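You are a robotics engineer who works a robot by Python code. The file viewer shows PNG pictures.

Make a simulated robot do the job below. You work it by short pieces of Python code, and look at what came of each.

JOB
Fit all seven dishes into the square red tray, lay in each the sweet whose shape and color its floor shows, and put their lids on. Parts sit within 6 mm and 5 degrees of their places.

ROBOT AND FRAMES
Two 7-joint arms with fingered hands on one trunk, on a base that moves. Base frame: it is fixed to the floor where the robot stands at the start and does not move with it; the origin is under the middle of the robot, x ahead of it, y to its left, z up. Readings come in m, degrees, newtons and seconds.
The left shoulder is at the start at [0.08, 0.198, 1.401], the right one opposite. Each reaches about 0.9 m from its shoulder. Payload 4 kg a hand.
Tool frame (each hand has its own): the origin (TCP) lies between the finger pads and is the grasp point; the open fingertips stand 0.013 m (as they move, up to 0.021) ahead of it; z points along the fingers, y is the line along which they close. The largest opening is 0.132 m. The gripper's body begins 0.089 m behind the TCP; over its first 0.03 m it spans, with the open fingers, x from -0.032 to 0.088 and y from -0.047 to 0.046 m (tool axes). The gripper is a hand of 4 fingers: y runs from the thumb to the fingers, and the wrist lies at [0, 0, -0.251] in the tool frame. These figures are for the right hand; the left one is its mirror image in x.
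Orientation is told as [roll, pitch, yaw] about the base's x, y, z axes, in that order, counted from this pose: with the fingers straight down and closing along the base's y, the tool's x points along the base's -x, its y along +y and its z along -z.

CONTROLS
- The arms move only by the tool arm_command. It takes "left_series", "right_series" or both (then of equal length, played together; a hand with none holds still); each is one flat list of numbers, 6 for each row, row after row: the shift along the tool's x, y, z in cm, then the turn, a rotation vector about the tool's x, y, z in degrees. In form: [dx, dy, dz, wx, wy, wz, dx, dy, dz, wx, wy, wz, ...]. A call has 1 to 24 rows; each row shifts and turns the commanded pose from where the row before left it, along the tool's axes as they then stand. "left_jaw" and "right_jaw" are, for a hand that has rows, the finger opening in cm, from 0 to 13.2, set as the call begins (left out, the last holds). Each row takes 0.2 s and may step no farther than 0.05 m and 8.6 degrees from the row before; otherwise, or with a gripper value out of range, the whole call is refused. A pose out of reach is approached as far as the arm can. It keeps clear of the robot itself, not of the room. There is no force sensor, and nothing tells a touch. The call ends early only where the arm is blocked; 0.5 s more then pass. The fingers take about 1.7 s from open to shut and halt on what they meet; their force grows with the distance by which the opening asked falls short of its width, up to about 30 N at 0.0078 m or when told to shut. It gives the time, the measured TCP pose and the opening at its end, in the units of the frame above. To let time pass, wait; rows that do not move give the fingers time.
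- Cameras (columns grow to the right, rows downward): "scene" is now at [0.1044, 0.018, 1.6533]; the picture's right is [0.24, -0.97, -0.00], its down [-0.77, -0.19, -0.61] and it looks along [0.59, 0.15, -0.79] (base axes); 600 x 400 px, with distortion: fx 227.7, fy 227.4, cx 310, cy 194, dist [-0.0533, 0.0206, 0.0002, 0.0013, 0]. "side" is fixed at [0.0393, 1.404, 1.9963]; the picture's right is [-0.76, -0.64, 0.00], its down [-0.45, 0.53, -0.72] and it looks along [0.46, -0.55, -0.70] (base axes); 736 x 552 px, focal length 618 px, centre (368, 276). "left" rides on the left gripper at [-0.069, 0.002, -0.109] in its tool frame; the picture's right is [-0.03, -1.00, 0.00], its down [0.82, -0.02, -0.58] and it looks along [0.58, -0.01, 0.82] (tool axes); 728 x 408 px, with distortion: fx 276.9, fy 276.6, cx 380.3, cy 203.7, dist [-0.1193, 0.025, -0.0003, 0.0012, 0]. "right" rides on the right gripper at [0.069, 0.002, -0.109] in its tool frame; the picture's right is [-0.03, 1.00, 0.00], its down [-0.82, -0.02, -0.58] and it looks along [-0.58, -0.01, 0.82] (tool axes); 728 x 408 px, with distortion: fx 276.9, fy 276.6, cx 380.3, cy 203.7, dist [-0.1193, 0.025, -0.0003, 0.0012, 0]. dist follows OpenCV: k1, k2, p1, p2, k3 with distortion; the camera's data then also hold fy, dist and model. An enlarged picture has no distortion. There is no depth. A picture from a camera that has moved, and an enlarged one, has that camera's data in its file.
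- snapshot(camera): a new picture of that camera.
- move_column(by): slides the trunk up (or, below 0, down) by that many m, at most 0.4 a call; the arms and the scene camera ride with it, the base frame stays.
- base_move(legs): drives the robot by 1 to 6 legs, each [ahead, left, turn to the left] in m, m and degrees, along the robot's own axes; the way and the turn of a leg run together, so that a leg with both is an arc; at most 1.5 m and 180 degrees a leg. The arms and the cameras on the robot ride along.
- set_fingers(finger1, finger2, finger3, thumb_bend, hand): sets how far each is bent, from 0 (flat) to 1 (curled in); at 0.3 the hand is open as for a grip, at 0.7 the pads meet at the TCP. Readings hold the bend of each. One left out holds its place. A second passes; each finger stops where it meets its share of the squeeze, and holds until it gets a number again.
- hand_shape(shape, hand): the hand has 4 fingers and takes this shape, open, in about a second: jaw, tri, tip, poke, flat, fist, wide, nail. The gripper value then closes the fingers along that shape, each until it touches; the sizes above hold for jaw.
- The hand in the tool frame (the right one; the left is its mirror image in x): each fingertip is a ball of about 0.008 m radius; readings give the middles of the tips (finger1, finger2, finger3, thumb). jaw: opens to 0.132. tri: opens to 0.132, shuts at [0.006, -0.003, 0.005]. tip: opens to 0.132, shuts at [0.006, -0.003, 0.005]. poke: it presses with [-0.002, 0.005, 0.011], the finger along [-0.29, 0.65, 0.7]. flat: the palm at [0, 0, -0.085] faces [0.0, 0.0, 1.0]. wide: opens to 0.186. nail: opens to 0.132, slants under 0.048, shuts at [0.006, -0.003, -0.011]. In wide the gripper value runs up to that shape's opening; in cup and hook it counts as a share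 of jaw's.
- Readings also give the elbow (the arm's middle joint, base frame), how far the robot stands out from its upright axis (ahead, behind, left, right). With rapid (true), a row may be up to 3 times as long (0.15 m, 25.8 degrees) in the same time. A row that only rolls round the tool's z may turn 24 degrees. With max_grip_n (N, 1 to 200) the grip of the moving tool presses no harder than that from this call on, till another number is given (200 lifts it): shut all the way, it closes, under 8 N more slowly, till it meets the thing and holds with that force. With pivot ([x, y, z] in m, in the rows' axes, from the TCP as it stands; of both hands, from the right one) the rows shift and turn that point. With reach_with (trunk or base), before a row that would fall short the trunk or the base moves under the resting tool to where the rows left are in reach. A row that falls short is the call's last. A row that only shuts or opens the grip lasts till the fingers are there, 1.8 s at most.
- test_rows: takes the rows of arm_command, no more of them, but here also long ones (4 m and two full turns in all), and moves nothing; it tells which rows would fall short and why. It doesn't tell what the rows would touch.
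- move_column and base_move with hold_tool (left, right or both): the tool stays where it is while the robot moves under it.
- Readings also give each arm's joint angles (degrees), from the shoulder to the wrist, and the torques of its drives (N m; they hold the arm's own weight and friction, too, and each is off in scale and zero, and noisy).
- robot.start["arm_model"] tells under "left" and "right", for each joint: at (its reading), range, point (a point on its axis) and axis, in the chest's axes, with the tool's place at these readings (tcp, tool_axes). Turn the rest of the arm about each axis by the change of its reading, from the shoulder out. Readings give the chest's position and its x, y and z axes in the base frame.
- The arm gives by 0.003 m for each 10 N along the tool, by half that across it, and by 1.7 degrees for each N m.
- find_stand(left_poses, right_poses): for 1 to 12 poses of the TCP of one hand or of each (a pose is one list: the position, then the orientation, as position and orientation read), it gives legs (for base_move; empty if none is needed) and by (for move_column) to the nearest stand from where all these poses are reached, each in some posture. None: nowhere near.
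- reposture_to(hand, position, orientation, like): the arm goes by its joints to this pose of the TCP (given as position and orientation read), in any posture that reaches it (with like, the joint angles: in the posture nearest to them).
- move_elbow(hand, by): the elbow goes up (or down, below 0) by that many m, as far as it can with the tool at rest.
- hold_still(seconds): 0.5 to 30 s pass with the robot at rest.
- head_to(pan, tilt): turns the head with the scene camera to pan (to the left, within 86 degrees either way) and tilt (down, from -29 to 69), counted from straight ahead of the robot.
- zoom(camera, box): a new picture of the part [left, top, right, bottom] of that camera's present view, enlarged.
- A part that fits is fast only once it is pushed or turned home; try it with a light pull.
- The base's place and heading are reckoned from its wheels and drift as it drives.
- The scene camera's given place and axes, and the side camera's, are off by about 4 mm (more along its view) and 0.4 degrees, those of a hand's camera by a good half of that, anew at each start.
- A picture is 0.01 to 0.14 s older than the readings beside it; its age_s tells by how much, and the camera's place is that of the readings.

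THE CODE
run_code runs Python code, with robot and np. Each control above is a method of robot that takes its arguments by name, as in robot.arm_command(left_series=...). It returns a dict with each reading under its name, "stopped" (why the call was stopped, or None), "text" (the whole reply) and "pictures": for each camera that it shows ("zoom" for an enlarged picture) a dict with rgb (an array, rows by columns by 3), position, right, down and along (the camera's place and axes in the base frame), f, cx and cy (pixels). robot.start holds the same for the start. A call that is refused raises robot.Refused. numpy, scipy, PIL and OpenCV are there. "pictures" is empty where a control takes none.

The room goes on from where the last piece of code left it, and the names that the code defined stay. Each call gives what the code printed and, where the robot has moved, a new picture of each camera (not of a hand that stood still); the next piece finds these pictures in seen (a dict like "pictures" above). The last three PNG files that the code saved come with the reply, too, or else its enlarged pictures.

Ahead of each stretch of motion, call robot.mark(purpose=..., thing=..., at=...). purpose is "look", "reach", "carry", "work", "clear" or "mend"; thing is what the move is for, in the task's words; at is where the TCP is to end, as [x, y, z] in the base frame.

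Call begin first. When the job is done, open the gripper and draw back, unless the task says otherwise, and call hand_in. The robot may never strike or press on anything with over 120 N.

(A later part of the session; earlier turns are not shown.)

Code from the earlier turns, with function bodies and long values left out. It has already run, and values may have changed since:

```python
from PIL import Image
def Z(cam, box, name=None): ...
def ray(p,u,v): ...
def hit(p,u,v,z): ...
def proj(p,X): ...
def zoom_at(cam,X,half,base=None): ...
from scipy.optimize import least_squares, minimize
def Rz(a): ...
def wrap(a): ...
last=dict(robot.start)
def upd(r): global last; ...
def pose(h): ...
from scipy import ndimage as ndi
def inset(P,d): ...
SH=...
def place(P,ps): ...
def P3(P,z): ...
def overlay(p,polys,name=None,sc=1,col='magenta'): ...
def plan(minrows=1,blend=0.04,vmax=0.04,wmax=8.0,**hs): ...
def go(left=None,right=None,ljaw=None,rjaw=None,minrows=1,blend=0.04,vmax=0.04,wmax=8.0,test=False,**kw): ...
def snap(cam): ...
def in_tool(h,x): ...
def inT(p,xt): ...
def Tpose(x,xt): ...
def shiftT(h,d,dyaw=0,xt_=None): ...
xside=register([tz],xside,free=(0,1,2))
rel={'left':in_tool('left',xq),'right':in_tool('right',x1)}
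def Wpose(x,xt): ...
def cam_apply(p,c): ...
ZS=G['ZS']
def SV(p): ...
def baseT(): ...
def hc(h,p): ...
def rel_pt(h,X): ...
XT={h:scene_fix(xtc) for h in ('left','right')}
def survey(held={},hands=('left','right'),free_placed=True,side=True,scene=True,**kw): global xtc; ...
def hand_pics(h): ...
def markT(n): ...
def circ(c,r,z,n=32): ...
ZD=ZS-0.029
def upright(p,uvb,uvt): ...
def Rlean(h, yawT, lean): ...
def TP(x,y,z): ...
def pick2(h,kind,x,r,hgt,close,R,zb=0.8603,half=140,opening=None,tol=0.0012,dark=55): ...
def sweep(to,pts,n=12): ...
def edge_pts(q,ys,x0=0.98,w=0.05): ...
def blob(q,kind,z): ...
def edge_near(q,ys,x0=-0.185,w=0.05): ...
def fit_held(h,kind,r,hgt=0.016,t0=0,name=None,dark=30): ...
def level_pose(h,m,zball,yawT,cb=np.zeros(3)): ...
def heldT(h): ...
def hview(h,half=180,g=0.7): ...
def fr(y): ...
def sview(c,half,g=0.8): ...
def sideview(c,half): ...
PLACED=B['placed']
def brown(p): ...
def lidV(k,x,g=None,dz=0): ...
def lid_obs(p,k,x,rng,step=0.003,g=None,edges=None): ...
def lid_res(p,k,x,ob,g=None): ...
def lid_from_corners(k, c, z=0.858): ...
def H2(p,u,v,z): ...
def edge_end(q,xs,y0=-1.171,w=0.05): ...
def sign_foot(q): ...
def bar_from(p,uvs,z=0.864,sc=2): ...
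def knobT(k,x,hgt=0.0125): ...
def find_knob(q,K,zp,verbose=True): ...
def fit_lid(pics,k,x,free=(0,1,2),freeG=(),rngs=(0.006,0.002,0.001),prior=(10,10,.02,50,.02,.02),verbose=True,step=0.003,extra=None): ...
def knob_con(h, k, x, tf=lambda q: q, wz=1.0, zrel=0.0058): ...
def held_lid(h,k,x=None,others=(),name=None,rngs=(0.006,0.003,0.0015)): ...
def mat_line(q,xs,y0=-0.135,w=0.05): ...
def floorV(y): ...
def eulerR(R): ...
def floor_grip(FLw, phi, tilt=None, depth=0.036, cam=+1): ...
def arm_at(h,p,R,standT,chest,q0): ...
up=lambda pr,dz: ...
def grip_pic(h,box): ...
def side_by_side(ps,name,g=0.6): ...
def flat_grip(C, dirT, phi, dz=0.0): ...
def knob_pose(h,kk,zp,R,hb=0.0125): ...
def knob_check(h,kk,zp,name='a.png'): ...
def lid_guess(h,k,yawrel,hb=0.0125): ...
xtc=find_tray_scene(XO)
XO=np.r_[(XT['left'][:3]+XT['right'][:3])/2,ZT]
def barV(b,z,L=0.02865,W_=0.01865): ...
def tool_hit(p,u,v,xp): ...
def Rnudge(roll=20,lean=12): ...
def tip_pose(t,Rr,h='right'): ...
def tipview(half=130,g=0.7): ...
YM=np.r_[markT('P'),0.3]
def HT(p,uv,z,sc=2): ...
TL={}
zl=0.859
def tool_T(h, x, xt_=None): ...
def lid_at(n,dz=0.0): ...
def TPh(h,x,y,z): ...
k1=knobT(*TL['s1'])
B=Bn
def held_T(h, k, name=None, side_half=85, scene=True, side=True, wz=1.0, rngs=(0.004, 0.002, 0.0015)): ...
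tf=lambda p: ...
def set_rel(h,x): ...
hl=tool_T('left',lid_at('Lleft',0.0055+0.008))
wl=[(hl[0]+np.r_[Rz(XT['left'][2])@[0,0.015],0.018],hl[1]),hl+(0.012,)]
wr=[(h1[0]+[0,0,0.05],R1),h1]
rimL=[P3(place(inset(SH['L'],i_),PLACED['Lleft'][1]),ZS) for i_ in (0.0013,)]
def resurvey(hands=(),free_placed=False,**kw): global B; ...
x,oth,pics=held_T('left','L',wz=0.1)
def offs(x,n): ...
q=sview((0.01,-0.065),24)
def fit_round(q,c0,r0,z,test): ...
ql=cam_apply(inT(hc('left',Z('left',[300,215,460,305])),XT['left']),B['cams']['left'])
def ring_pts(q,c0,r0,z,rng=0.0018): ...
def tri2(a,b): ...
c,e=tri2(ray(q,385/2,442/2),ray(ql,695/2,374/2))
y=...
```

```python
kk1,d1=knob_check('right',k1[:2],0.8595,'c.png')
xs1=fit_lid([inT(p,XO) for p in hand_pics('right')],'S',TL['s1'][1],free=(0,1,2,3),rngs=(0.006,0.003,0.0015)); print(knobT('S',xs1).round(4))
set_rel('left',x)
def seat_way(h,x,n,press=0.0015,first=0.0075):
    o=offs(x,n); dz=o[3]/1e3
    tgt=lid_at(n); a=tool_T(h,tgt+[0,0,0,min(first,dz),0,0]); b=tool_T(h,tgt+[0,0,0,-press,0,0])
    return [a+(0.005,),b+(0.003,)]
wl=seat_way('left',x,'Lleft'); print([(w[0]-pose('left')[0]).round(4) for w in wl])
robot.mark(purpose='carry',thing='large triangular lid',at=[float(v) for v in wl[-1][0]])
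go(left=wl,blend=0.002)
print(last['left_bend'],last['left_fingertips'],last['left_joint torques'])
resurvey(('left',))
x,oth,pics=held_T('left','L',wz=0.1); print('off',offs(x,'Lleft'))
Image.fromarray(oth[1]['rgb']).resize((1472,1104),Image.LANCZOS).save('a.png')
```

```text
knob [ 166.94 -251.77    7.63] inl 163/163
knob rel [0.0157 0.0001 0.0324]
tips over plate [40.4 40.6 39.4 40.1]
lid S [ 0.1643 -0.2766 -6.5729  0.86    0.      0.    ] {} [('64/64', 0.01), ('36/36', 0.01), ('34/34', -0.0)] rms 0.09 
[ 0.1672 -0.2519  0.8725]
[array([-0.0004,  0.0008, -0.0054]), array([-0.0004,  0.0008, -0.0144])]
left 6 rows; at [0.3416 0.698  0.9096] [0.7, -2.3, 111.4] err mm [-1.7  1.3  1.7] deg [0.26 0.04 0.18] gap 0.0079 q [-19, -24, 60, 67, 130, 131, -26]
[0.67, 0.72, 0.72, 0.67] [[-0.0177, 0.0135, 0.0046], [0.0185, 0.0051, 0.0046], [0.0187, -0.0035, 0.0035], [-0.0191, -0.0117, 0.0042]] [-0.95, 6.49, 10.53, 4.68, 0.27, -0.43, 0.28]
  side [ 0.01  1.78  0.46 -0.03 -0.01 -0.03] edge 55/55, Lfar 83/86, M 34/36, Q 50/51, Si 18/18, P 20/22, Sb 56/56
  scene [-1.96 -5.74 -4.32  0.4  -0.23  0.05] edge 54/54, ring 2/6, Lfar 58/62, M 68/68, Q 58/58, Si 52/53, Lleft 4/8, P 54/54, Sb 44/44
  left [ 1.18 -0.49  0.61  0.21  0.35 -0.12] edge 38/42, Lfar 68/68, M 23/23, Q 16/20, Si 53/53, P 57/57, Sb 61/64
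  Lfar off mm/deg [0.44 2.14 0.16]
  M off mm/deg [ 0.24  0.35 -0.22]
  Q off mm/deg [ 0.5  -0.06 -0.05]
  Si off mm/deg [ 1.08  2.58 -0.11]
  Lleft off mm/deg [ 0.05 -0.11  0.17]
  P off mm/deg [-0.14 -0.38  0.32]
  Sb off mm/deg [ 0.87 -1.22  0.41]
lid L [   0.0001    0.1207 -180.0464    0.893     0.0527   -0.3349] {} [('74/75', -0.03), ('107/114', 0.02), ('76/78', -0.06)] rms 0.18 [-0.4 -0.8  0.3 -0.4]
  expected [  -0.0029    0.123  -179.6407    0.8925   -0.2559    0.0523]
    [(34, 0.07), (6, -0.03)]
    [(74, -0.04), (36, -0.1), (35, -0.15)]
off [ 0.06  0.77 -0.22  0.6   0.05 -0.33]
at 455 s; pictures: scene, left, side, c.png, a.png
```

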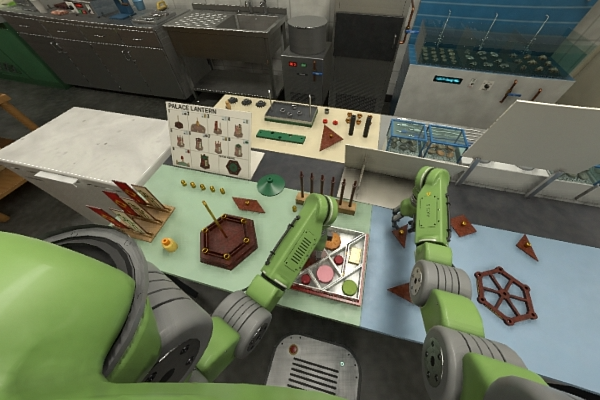

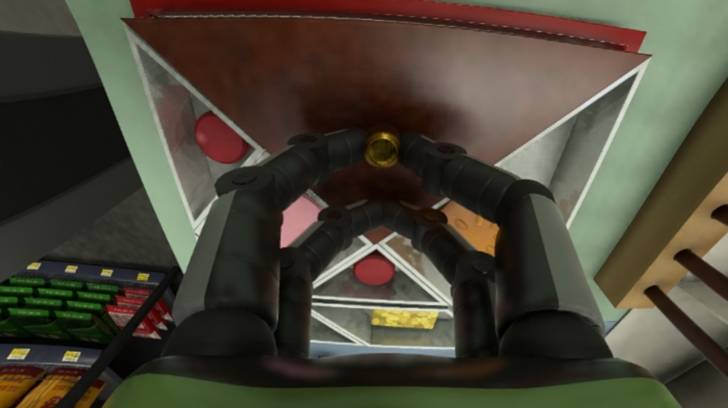

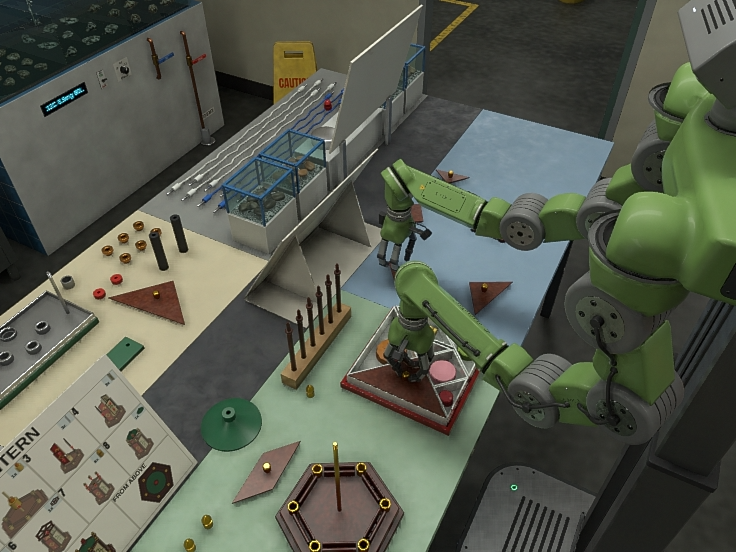

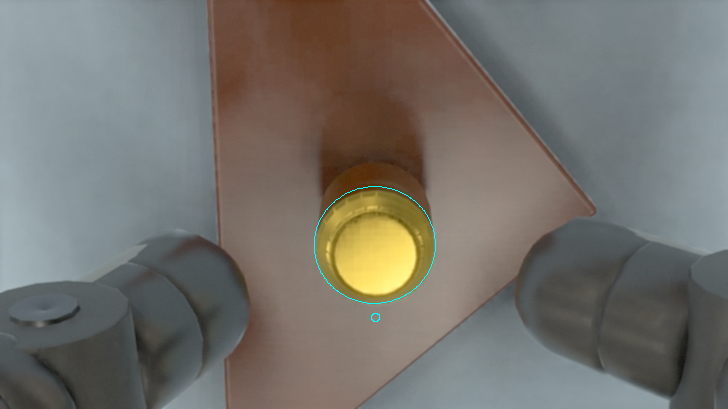

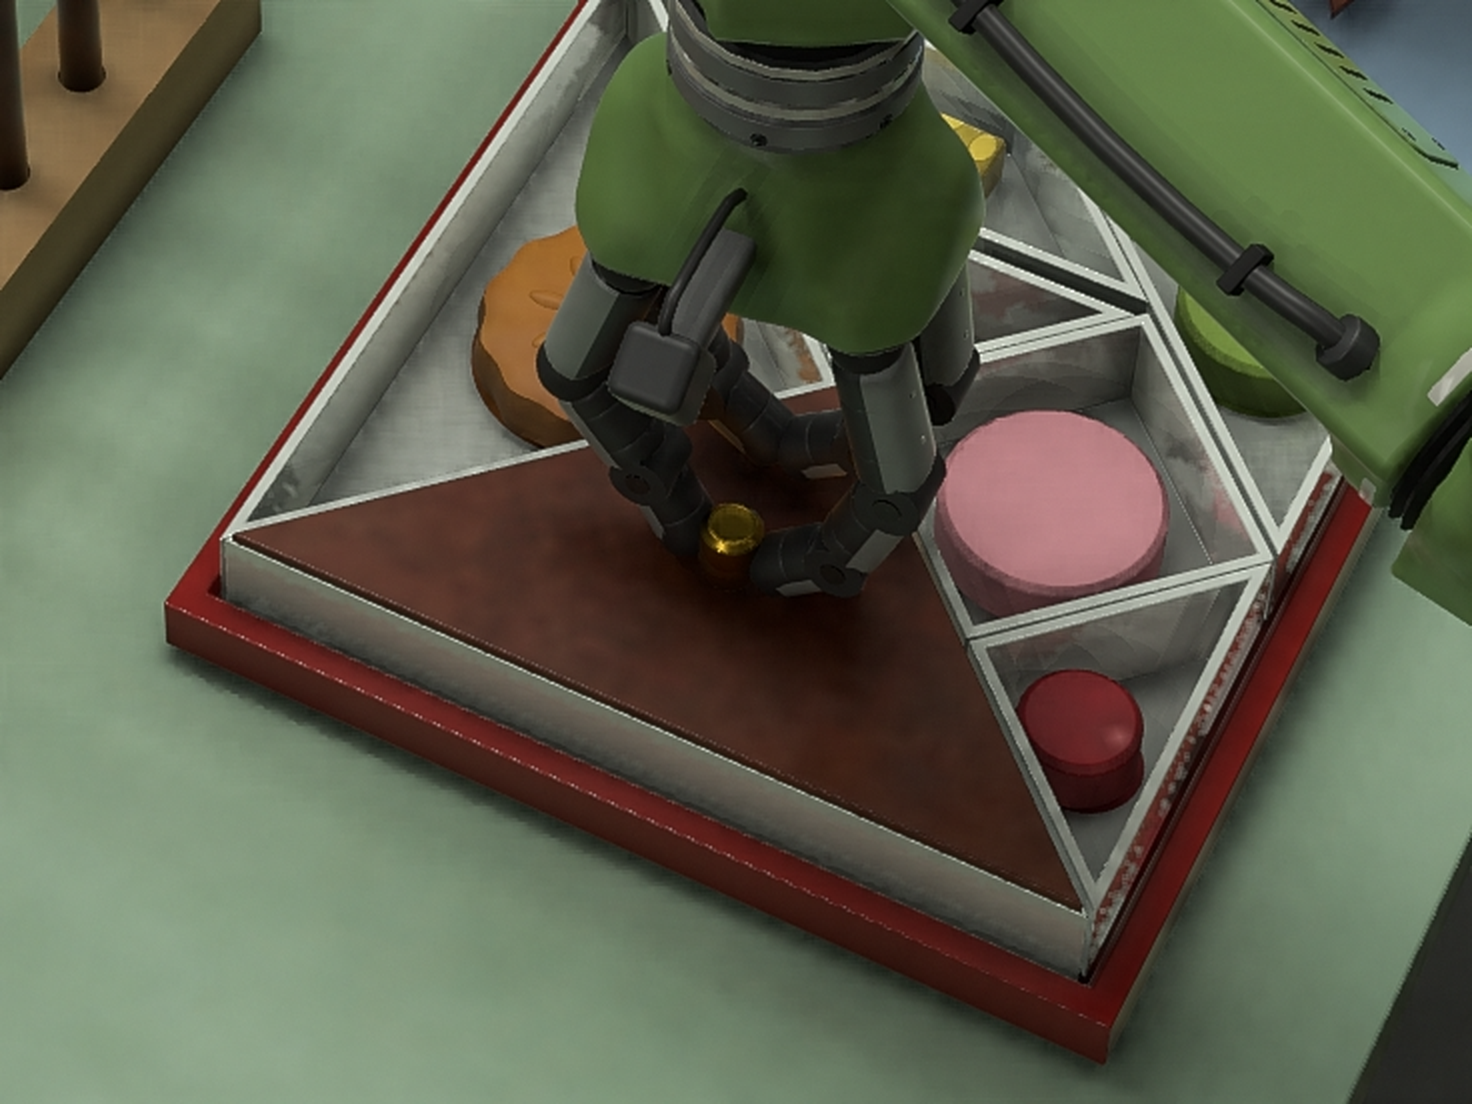

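```python
def side_at(c,half,g=0.75):
    p=cam_apply(SV(zoom_at('side',np.r_[xside[:2]+Rz(xside[2])@np.array(c[:2]),c[2]],half)),B['cams']['side']); p=dict(p); p['rgb']=(255*(p['rgb']/255.)**g).astype(np.uint8); return p
p=side_at((-0.08,0.11,0.89),32); Image.fromarray(p['rgb']).resize((1472,1104),Image.LANCZOS).save('a.png')
p=hc('left',Z('left',[520,0,700,101])); Image.fromarray((255*(p['rgb']/255.)**0.7).astype(np.uint8)).resize((1456,816),Image.LANCZOS).save('b.png')
```

```text
at 455 s; pictures: a.png, b.png
```

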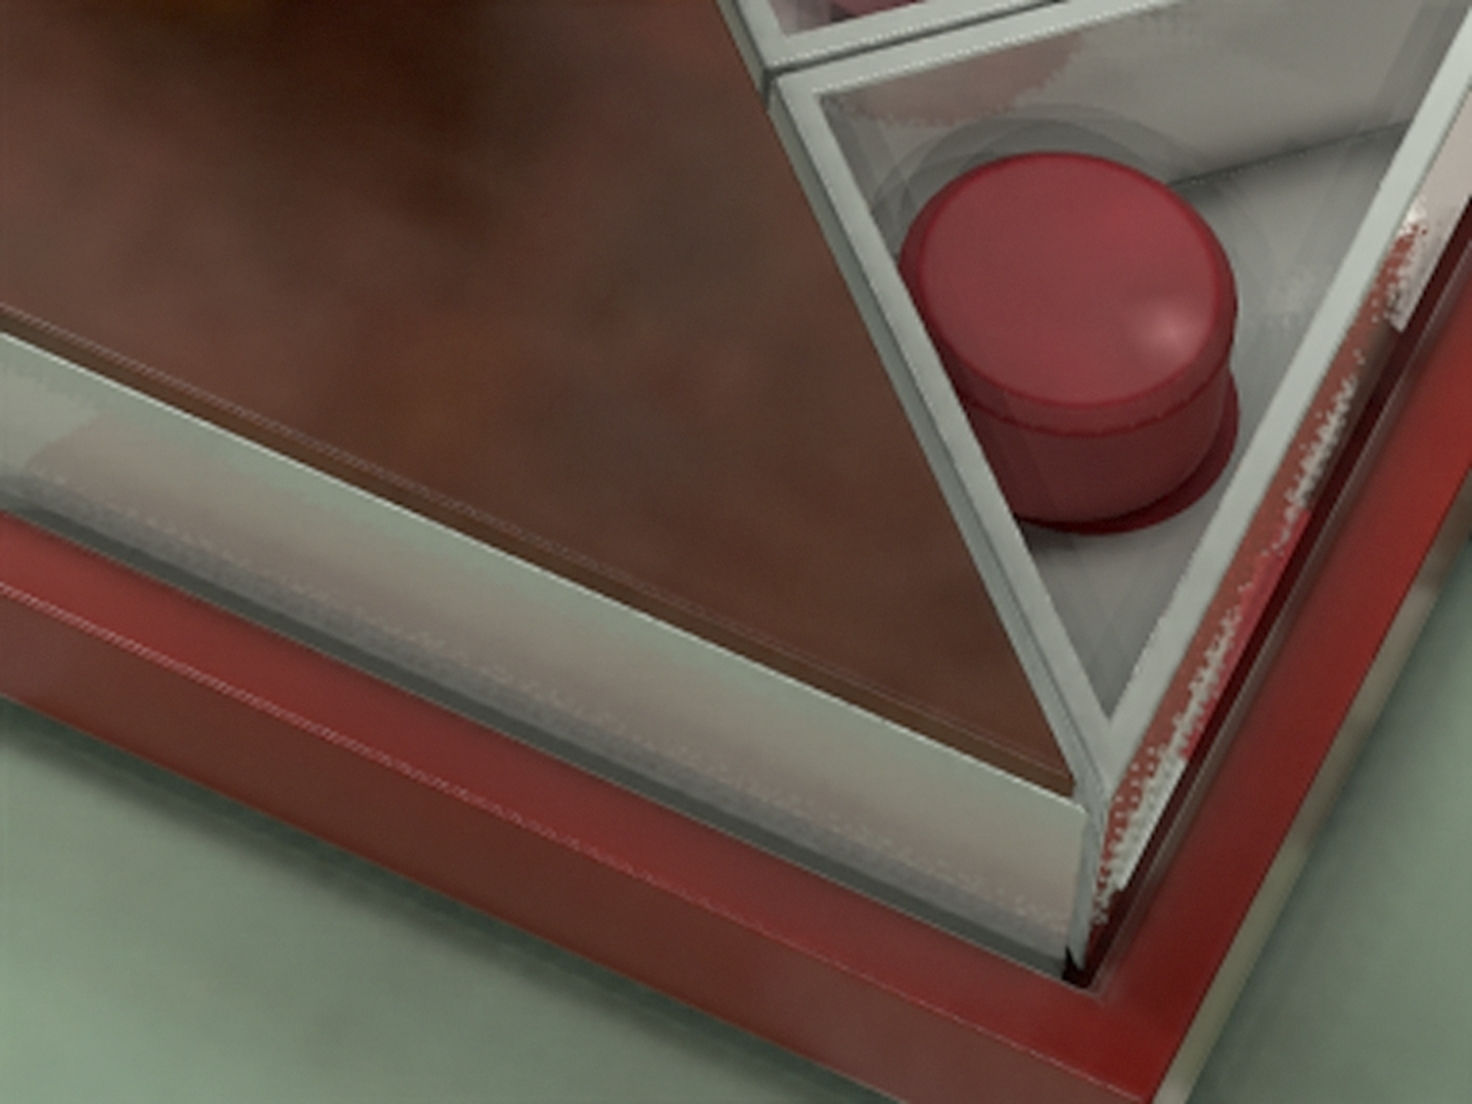

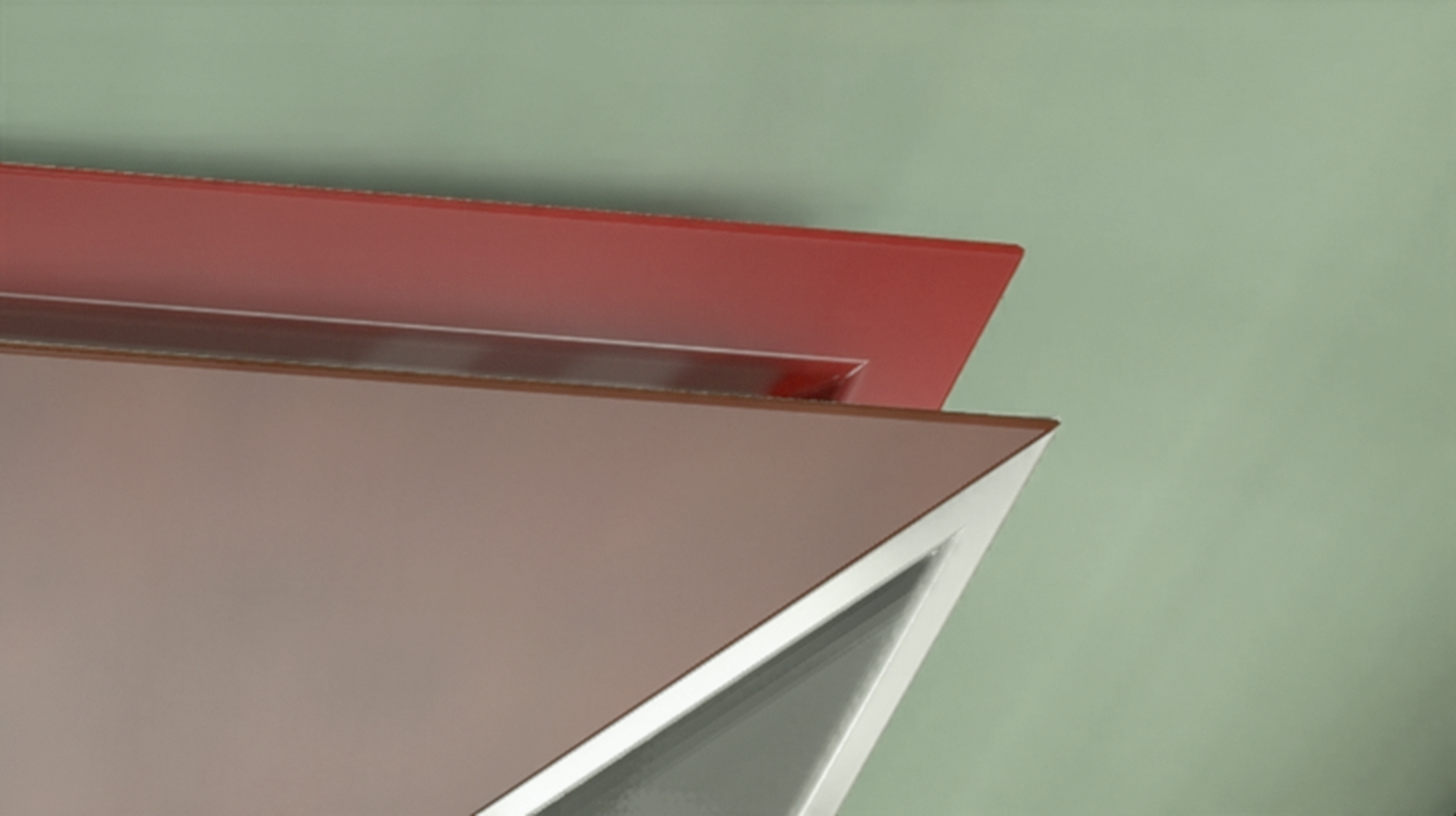

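```python
snap('scene'); qp=cam_apply(inT(Z('scene',[180,165,330,265]),xtc),B['cams']['scene']); Image.fromarray(qp['rgb']).resize((1200,800),Image.LANCZOS).save('a.png')
ps_=side_at((0.12,0.36,0.88),110,0.9); Image.fromarray(ps_['rgb']).resize((1472,1104),Image.LANCZOS).save('b.png')
```

```text
at 455 s; pictures: a.png, b.png
```

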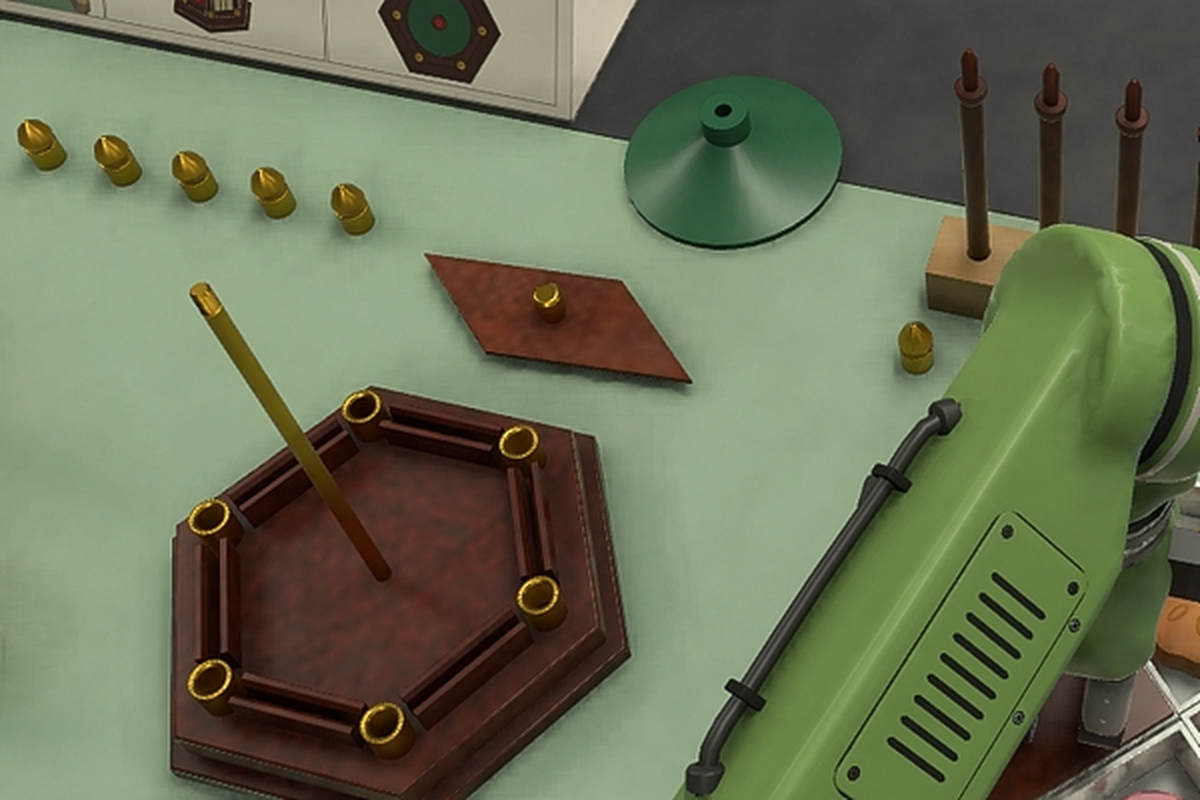

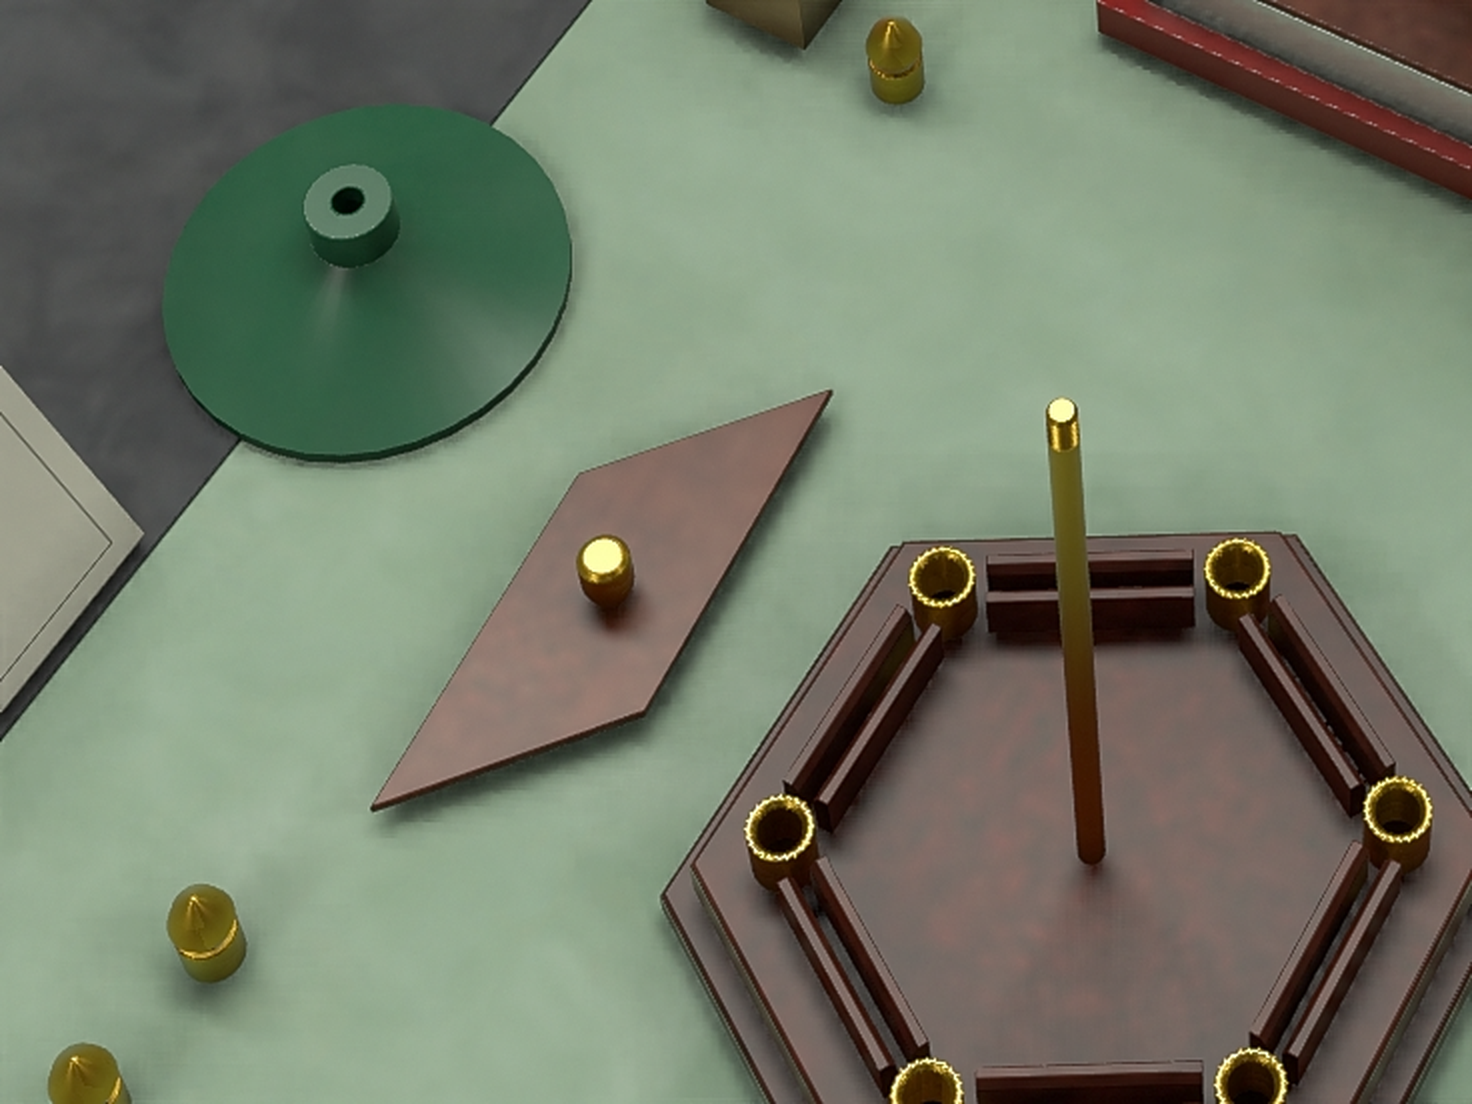

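```python
rod,e=tri2(ray(qp,200/2,289/2),ray(ps_,1062/2,410/2)); print('rod top',rod.round(4),e)
peg,e=tri2(ray(qp,969/2,50/2),ray(qp,969/2,50/2)) if False else (None,None)
print('peg foot',HT(qp,[(978,257)],0.88).round(3),'cap',HT(qp,[(917,362)],0.85).round(3),'cone',HT(ps_,[(368,283)],0.853).round(3))
xp=lid_from_corners('P',HT(ps_,[(645,710),(831,391),(580,473),(372,807)],zl),zl); xp=fit_lid([qp,ps_],'P',xp,free=(0,1,2,3),rngs=(0.005,0.003,0.002)); TL['p']=('P',xp); kp=knobT('P',xp); print(kp.round(4))
q0=last['left_joint angles']
def seg_d(a,b,p): t=np.clip((p-a)@(b-a)/((b-a)@(b-a)),0,1); return np.linalg.norm(a+t*(b-a)-p)
for yaw,lean in ((0,0),(30,0),(90,0),(90,0),(180,0),(200,15)):
    R_=Rlean('left',yaw,lean); g=knob_pose('left',kp[:2],0.86,R_)
    qq,e,Pj=arm_at('left',g[0],R_,baseT(),last['chest position'][2],q0)
    print(yaw,lean,qq.round(0),round(e,2),'elbow',Pj[3].round(3),'wrist',Pj[5].round(3),'rod dist',round(seg_d(Pj[3],Pj[5],rod),3))
qq,e,Pj=arm_at('left',*pose('left'),baseT(),last['chest position'][2],q0); print(Pj.round(3))
```

```text
rod top [-0.0161  0.3848  1.1078] 0.0007065260510695929
peg foot [[0.23  0.156]] cap [[0.176 0.176]] cone [[0.284 0.324]]
lid P [  0.1281   0.3443 -85.887    0.8567   0.       0.    ] {} [('27/31', 0.08), ('41/42', 0.05), ('27/27', 0.1), ('33/40', -0.01)] rms 0.25 
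[0.1559 0.3763 0.8692]
0 0 [  24.   21.   36.   30.  147.  105. -147.] 0.0 elbow [-0.139  0.251  1.182] wrist [0.137 0.376 1.129] rod dist 0.084
30 0 [  23.   21.   35.   32.  146.  106. -117.] 0.0 elbow [-0.139  0.247  1.177] wrist [0.14  0.367 1.129] rod dist 0.089
90 0 [ 22.  26.  28.  34. 146. 106. -55.] 0.0 elbow [-0.126  0.246  1.178] wrist [0.156 0.357 1.129] rod dist 0.1
90 0 [ 22.  26.  28.  34. 146. 106. -55.] 0.0 elbow [-0.126  0.246  1.178] wrist [0.156 0.357 1.129] rod dist 0.1
180 0 [ 23.  37.  15.  32. 148. 102.  35.] 0.0 elbow [-0.102  0.26   1.192] wrist [0.175 0.377 1.129] rod dist 0.099
200 15 [ 24.  14.  30.  49. 153.  94.  58.] 0.0 elbow [-0.17   0.236  1.143] wrist [0.111 0.36  1.125] rod dist 0.077
[[-0.339  0.161  1.5  ]
 [-0.339  0.161  1.4  ]
 [-0.404  0.184  1.246]
 [-0.284  0.142  1.131]
 [-0.187  0.109  1.116]
 [ 0.005  0.042  1.161]
 [ 0.004  0.045  1.091]]
at 455 s; pictures: none, as the robot has not moved
```

```python
def go2(still={},minrows=1,blend=0.04,vmax=0.04,wmax=8.0,jaws={},**hs):
    # as go, but a hand in still only works its fingers
    R=plan(minrows,blend,vmax,wmax,**hs); N=len(next(iter(R.values())))
    for h in still: R[h]=np.zeros((N,6))
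    for i in range(0,N,24):
        a={h+'_series':[float(x) for x in r[i:i+24].ravel()] for h,r in R.items()}
        for h,v in {**still,**jaws}.items(): a[h+'_jaw']=v
        r=upd(robot.arm_command(**a))
        if r.get('stopped'): break
    for h in R:
        p,Rr=pose(h); print(h,N,'rows; at',p,last[h+'_orientation'],'err mm',((p-hs[h][-1][0])*1000).round(1) if h in hs else '','gap',last[h+'_finger_gap'],'tips',(np.array(last[h+'_fingertips'])[:,1]*1e3).round(1),'q',np.round(last[h+'_joint angles']).astype(int).tolist())
    return r
LIDS={'Lleft':x.copy()}
g1=knob_pose('right',kk1,0.8598,pose('right')[1])
robot.mark(purpose='reach',thing='small triangular lid',at=[float(v) for v in g1[0]])
go2(still={'left':3.0},right=[(g1[0]+[0,0,0.012],g1[1],0.015),g1+(0.007,)],blend=0.004,minrows=5)
kk1b,d1=knob_check('right',kk1,0.8598,'c.png')
Rp=Rlean('left',90,0); gp=knob_pose('left',kp[:2],0.859,Rp); hp=(gp[0]+[0,0,0.028],Rp)
wl=[shiftT('left',(0,0,0.035),0,XT['left']),(TP(0.09,0.18,0.965),Rp),(hp[0]+[0,0,0.03],Rp),hp]
t=go(left=wl,test=True)
```

```text
right 5 rows; at [0.6137 0.4699 0.8762] [0.0, -0.1, 16.1] err mm [-1.5  0.3 -1.1] gap 0.0302 tips [ 23.8  22.7 -22.7 -22.3] q [2, 26, 19, 46, 144, 112, 55]
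left 5 rows; at [0.342  0.6976 0.9101] [0.6, -2.3, 111.4] err mm  gap 0.0377 tips [ 26.1  30.  -26.6 -22.8] q [-19, -24, 60, 67, 131, 130, -26]
knob [ 165.37 -251.77    7.6 ] inl 196/196
knob rel [ 0.0188 -0.0008  0.0039]
tips over plate [11.9 12.1 10.9 11.6]
12 rows; every row is in reach
left fingertips at the last pose, as now bent (base frame): [[0.36, 1.046, 0.897], [0.366, 1.01, 0.897], [0.42, 1.029, 0.897], [0.405, 1.062, 0.897]]
at 457 s; pictures: scene, right, left, side, c.png
```

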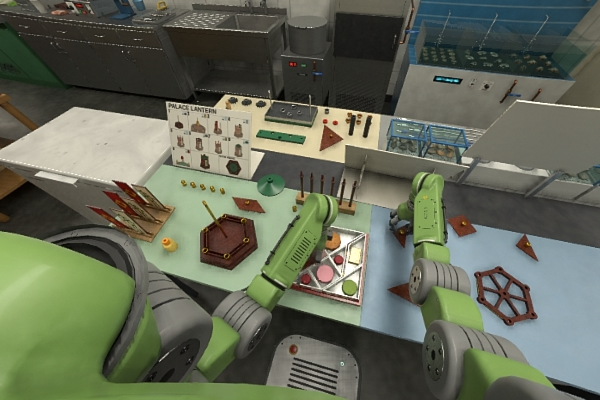

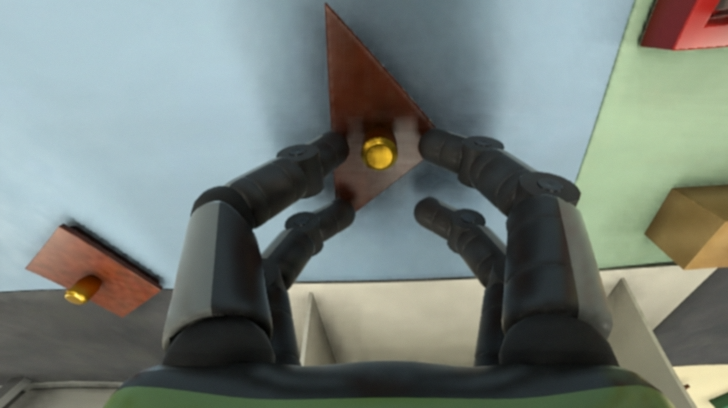

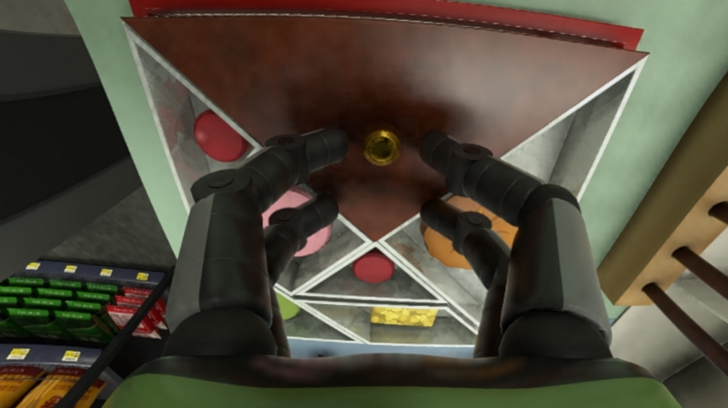

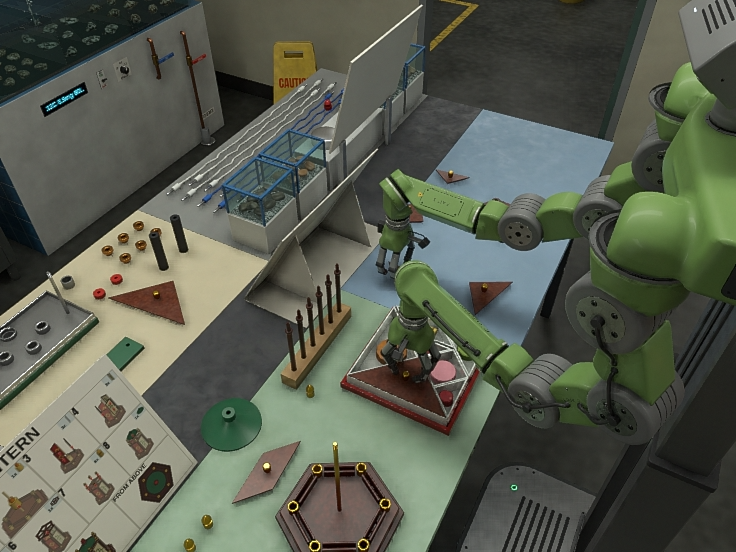

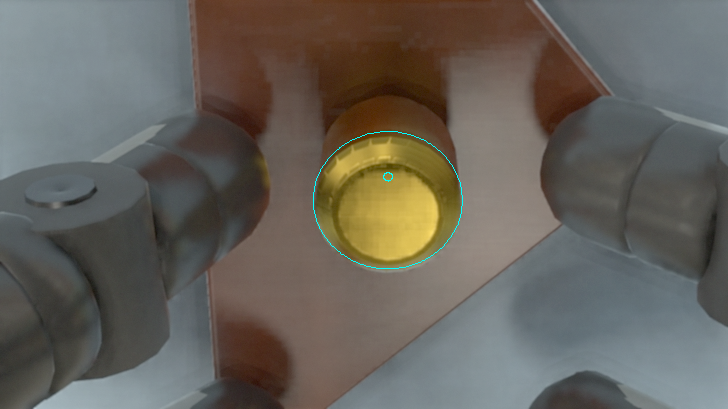

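```python
print(last['time_s'],last['left_position'],last['right_position'])
robot.mark(purpose='reach',thing='parallelogram lid',at=[float(v) for v in hp[0]])
go2(still={'right':0.0},left=wl,blend=0.025)
print(last['right_fingertips'],last['right_bend'])
kkp,dp=knob_check('left',kp[:2],0.859,'c.png')
xp=fit_lid([inT(p,XO) for p in hand_pics('left')],'P',np.r_[TL['p'][1][:3],0.859,0,0],free=(0,1,2,3),rngs=(0.006,0.003,0.0015)); print(knobT('P',xp).round(4))
rel['right']=in_tool('right',Wpose(xs1,XO)); xr=held_lid('right','S',name='a.png')
```

```text
456.3 [0.342, 0.6976, 0.9101] [0.6137, 0.4699, 0.8762]
left 12 rows; at [0.3884 1.0384 0.9031] [0.1, 0.1, 108.8] err mm [-0.3  1.4 -1.4] gap 0.0318 tips [ 22.3  22.7 -22.9 -22.8] q [22, 23, 36, 31, 145, 109, -57]
right 12 rows; at [0.6155 0.4713 0.8767] [-0.1, -0.1, 16.0] err mm  gap 0.0096 tips [ 11.7   5.   -4.9 -12. ] q [2, 26, 19, 46, 144, 111, 55]
[[0.018, 0.0117, 0.0037], [-0.0179, 0.005, 0.0026], [-0.018, -0.0049, 0.0026], [0.0175, -0.012, 0.0046]] [0.68, 0.72, 0.72, 0.66]
knob [153.52 378.56   7.77] inl 170/170
knob rel [-0.0196  0.003   0.0316]
tips over plate [39.4 39.8 39.2 38.9]
lid P [  0.1259   0.3467 -85.5877   0.8603   0.       0.    ] {} [('42/43', 0.07), ('57/57', -0.01), ('23/23', 0.02), ('25/25', -0.03)] rms 0.12 
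[0.1535 0.3789 0.8728]
lid S [ 0.6016  0.4413 13.6463  0.8591 -0.8258  2.1298] {} [('31/31', 0.04), ('0/7', 1.77), ('33/33', 0.06)] rms 0.20 [-0.   0.  -0.  -0.4]
  knob in tool [ 0.0202 -0.      0.0054] lid axes in tool [-0.7  2.2 -2.3]
at 460 s; pictures: scene, right, left, side, c.png, a.png
```

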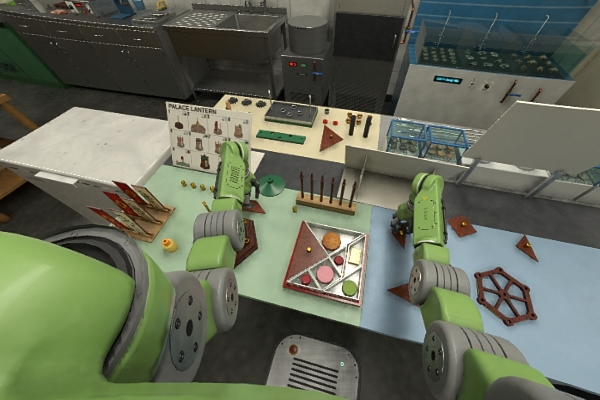

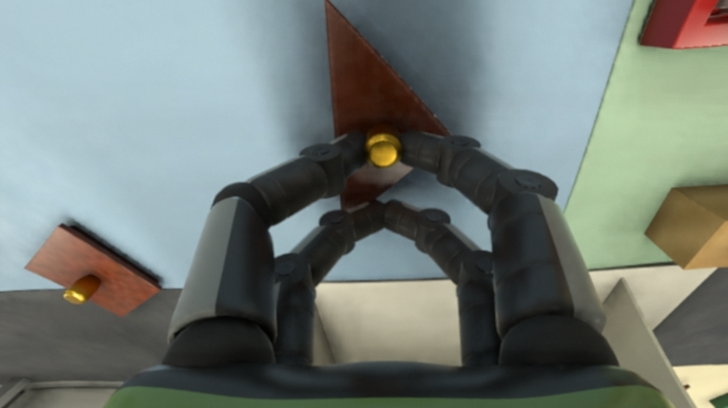

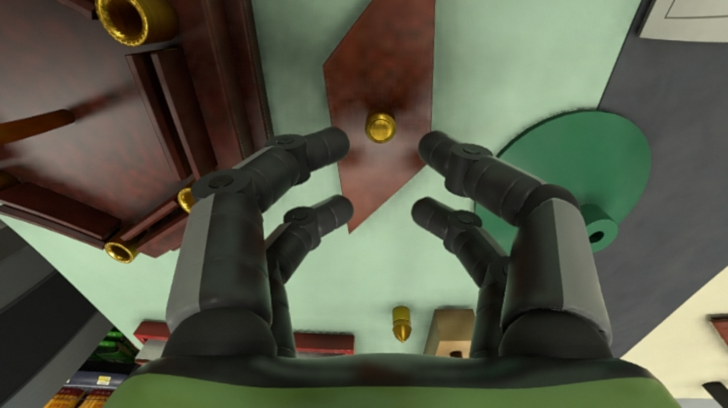

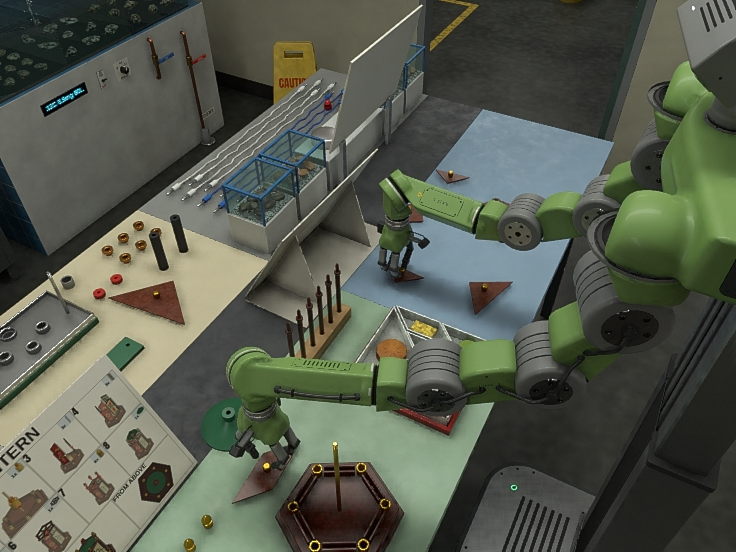

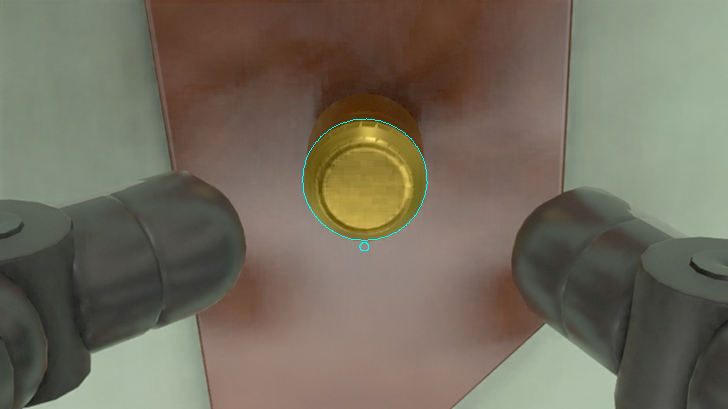

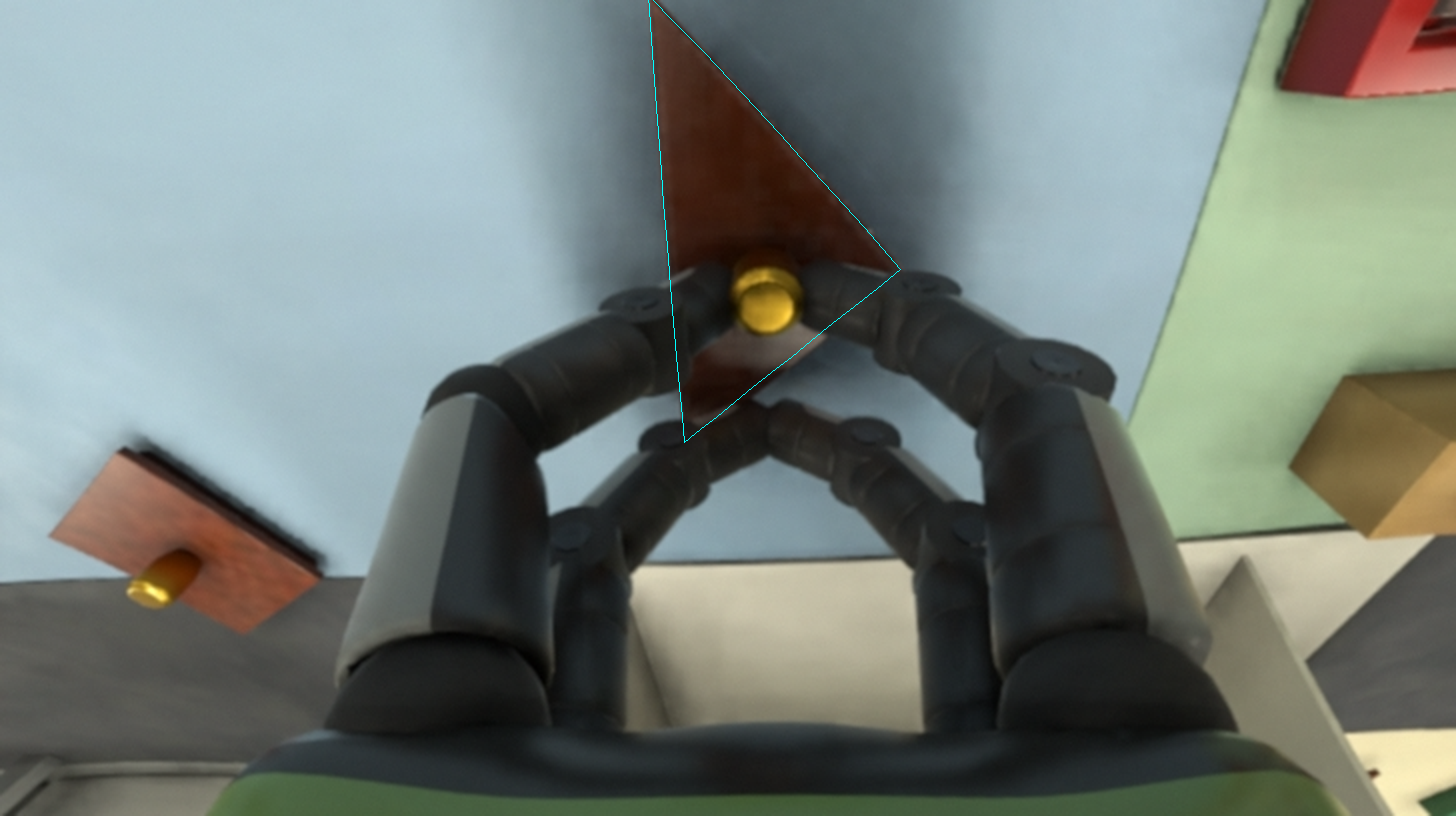

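```python
def rel_on_table(h,k,x0,z=0.860):
    # lid still lying flat on the table: fit place and yaw only
    x=np.r_[x0[:3],z,0,0]; ex=knob_con(h,k,Wpose(x,XO),tf=lambda p:inT(p,XO),wz=0.05)
    x=fit_lid([inT(p,XO) for p in hand_pics(h)],k,x,free=(0,1,2,3),rngs=(0.005,0.003,0.0015),prior=(10,10,.02,300,.02,.02),extra=ex)
    rel[h]=in_tool(h,Wpose(x,XO)); print('  knob in tool',rel_pt(h,knobT(k,Wpose(x,XO))).round(4)); return x
xs1b=rel_on_table('right','S',Tpose(xr,XO))
# reference look at the seated lid
resurvey(())
oth=[sview((0,0.07),45,1.0),cam_apply(SV(zoom_at('side',np.r_[xside[:2]+Rz(xside[2])@np.array([0,0.07]),0.89],85)),B['cams']['side'])]
gp=knob_pose('left',kkp,0.860,pose('left')[1])
robot.mark(purpose='reach',thing='parallelogram lid',at=[float(v) for v in gp[0]])
go2(left=[(gp[0]+[0,0,0.012],gp[1],0.015),gp+(0.007,)],right=[shiftT('right',(0,0,0.03),0,XO)+(0.012,)],blend=0.004)
kkp2,dp=knob_check('left',kkp,0.860,'c.png')
xr=held_lid('right','S',name='a.png')
```

```text
lid S [ 0.1634 -0.2747 -4.9916  0.8608  0.      0.    ] {} [('30/30', 0.02), ('8/8', 0.15), ('31/31', -0.01)] rms 0.10 [ 0.2  0.1  0.1 -0.1]
  knob in tool [0.0208 0.0001 0.0033]
  side [-1.68 -0.56  1.63  0.08 -0.08 -0.02] edge 38/38, Lfar 82/82, M 37/37, Q 3/4, Si 20/21, Lleft 3/4, P 68/68
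  scene [-2.59 -3.38 -5.24  0.24 -0.3   0.01] edge 114/114, ring 2/6, Lfar 111/114, M 68/68, Q 68/68, Si 51/52, P 53/54, Sb 56/56
  Lfar off mm/deg [0.44 2.17 0.15]
  M off mm/deg [ 0.25  0.37 -0.22]
  Q off mm/deg [ 0.5  -0.07 -0.05]
  Si off mm/deg [ 1.08  2.6  -0.11]
  Lleft off mm/deg [ 0.05 -0.12  0.17]
  P off mm/deg [-0.14 -0.4   0.32]
  Sb off mm/deg [ 0.86 -1.23  0.4 ]
left 4 rows; at [0.3852 1.0379 0.8769] [0.0, 0.0, 108.8] err mm [-0.5 -0.4 -0.6] gap 0.0318 tips [ 22.3  22.7 -22.9 -22.8] q [22, 24, 32, 31, 147, 105, -55]
right 4 rows; at [0.6157 0.4706 0.9061] [-0.1, 0.0, 16.0] err mm [ 0.2 -0.7 -0.6] gap 0.0096 tips [ 11.7   5.   -4.9 -12. ] q [2, 24, 24, 49, 140, 118, 51]
knob [153.91 378.16   7.69] inl 195/199
knob rel [-0.0186 -0.0006  0.0044]
tips over plate [12.2 12.5 12.  11.8]
lid S [ 0.6018  0.4402 14.1869  0.8881  0.3886  0.0609] {} [('31/32', 0.06), ('15/15', 0.09), ('32/32', 0.04)] rms 0.14 [ 0.  -0.   0.  -0.5]
  knob in tool [ 0.0209 -0.0007  0.0053] lid axes in tool [ 0.5  0.1 -1.8]
at 462 s; pictures: scene, right, left, side, c.png, a.png
```

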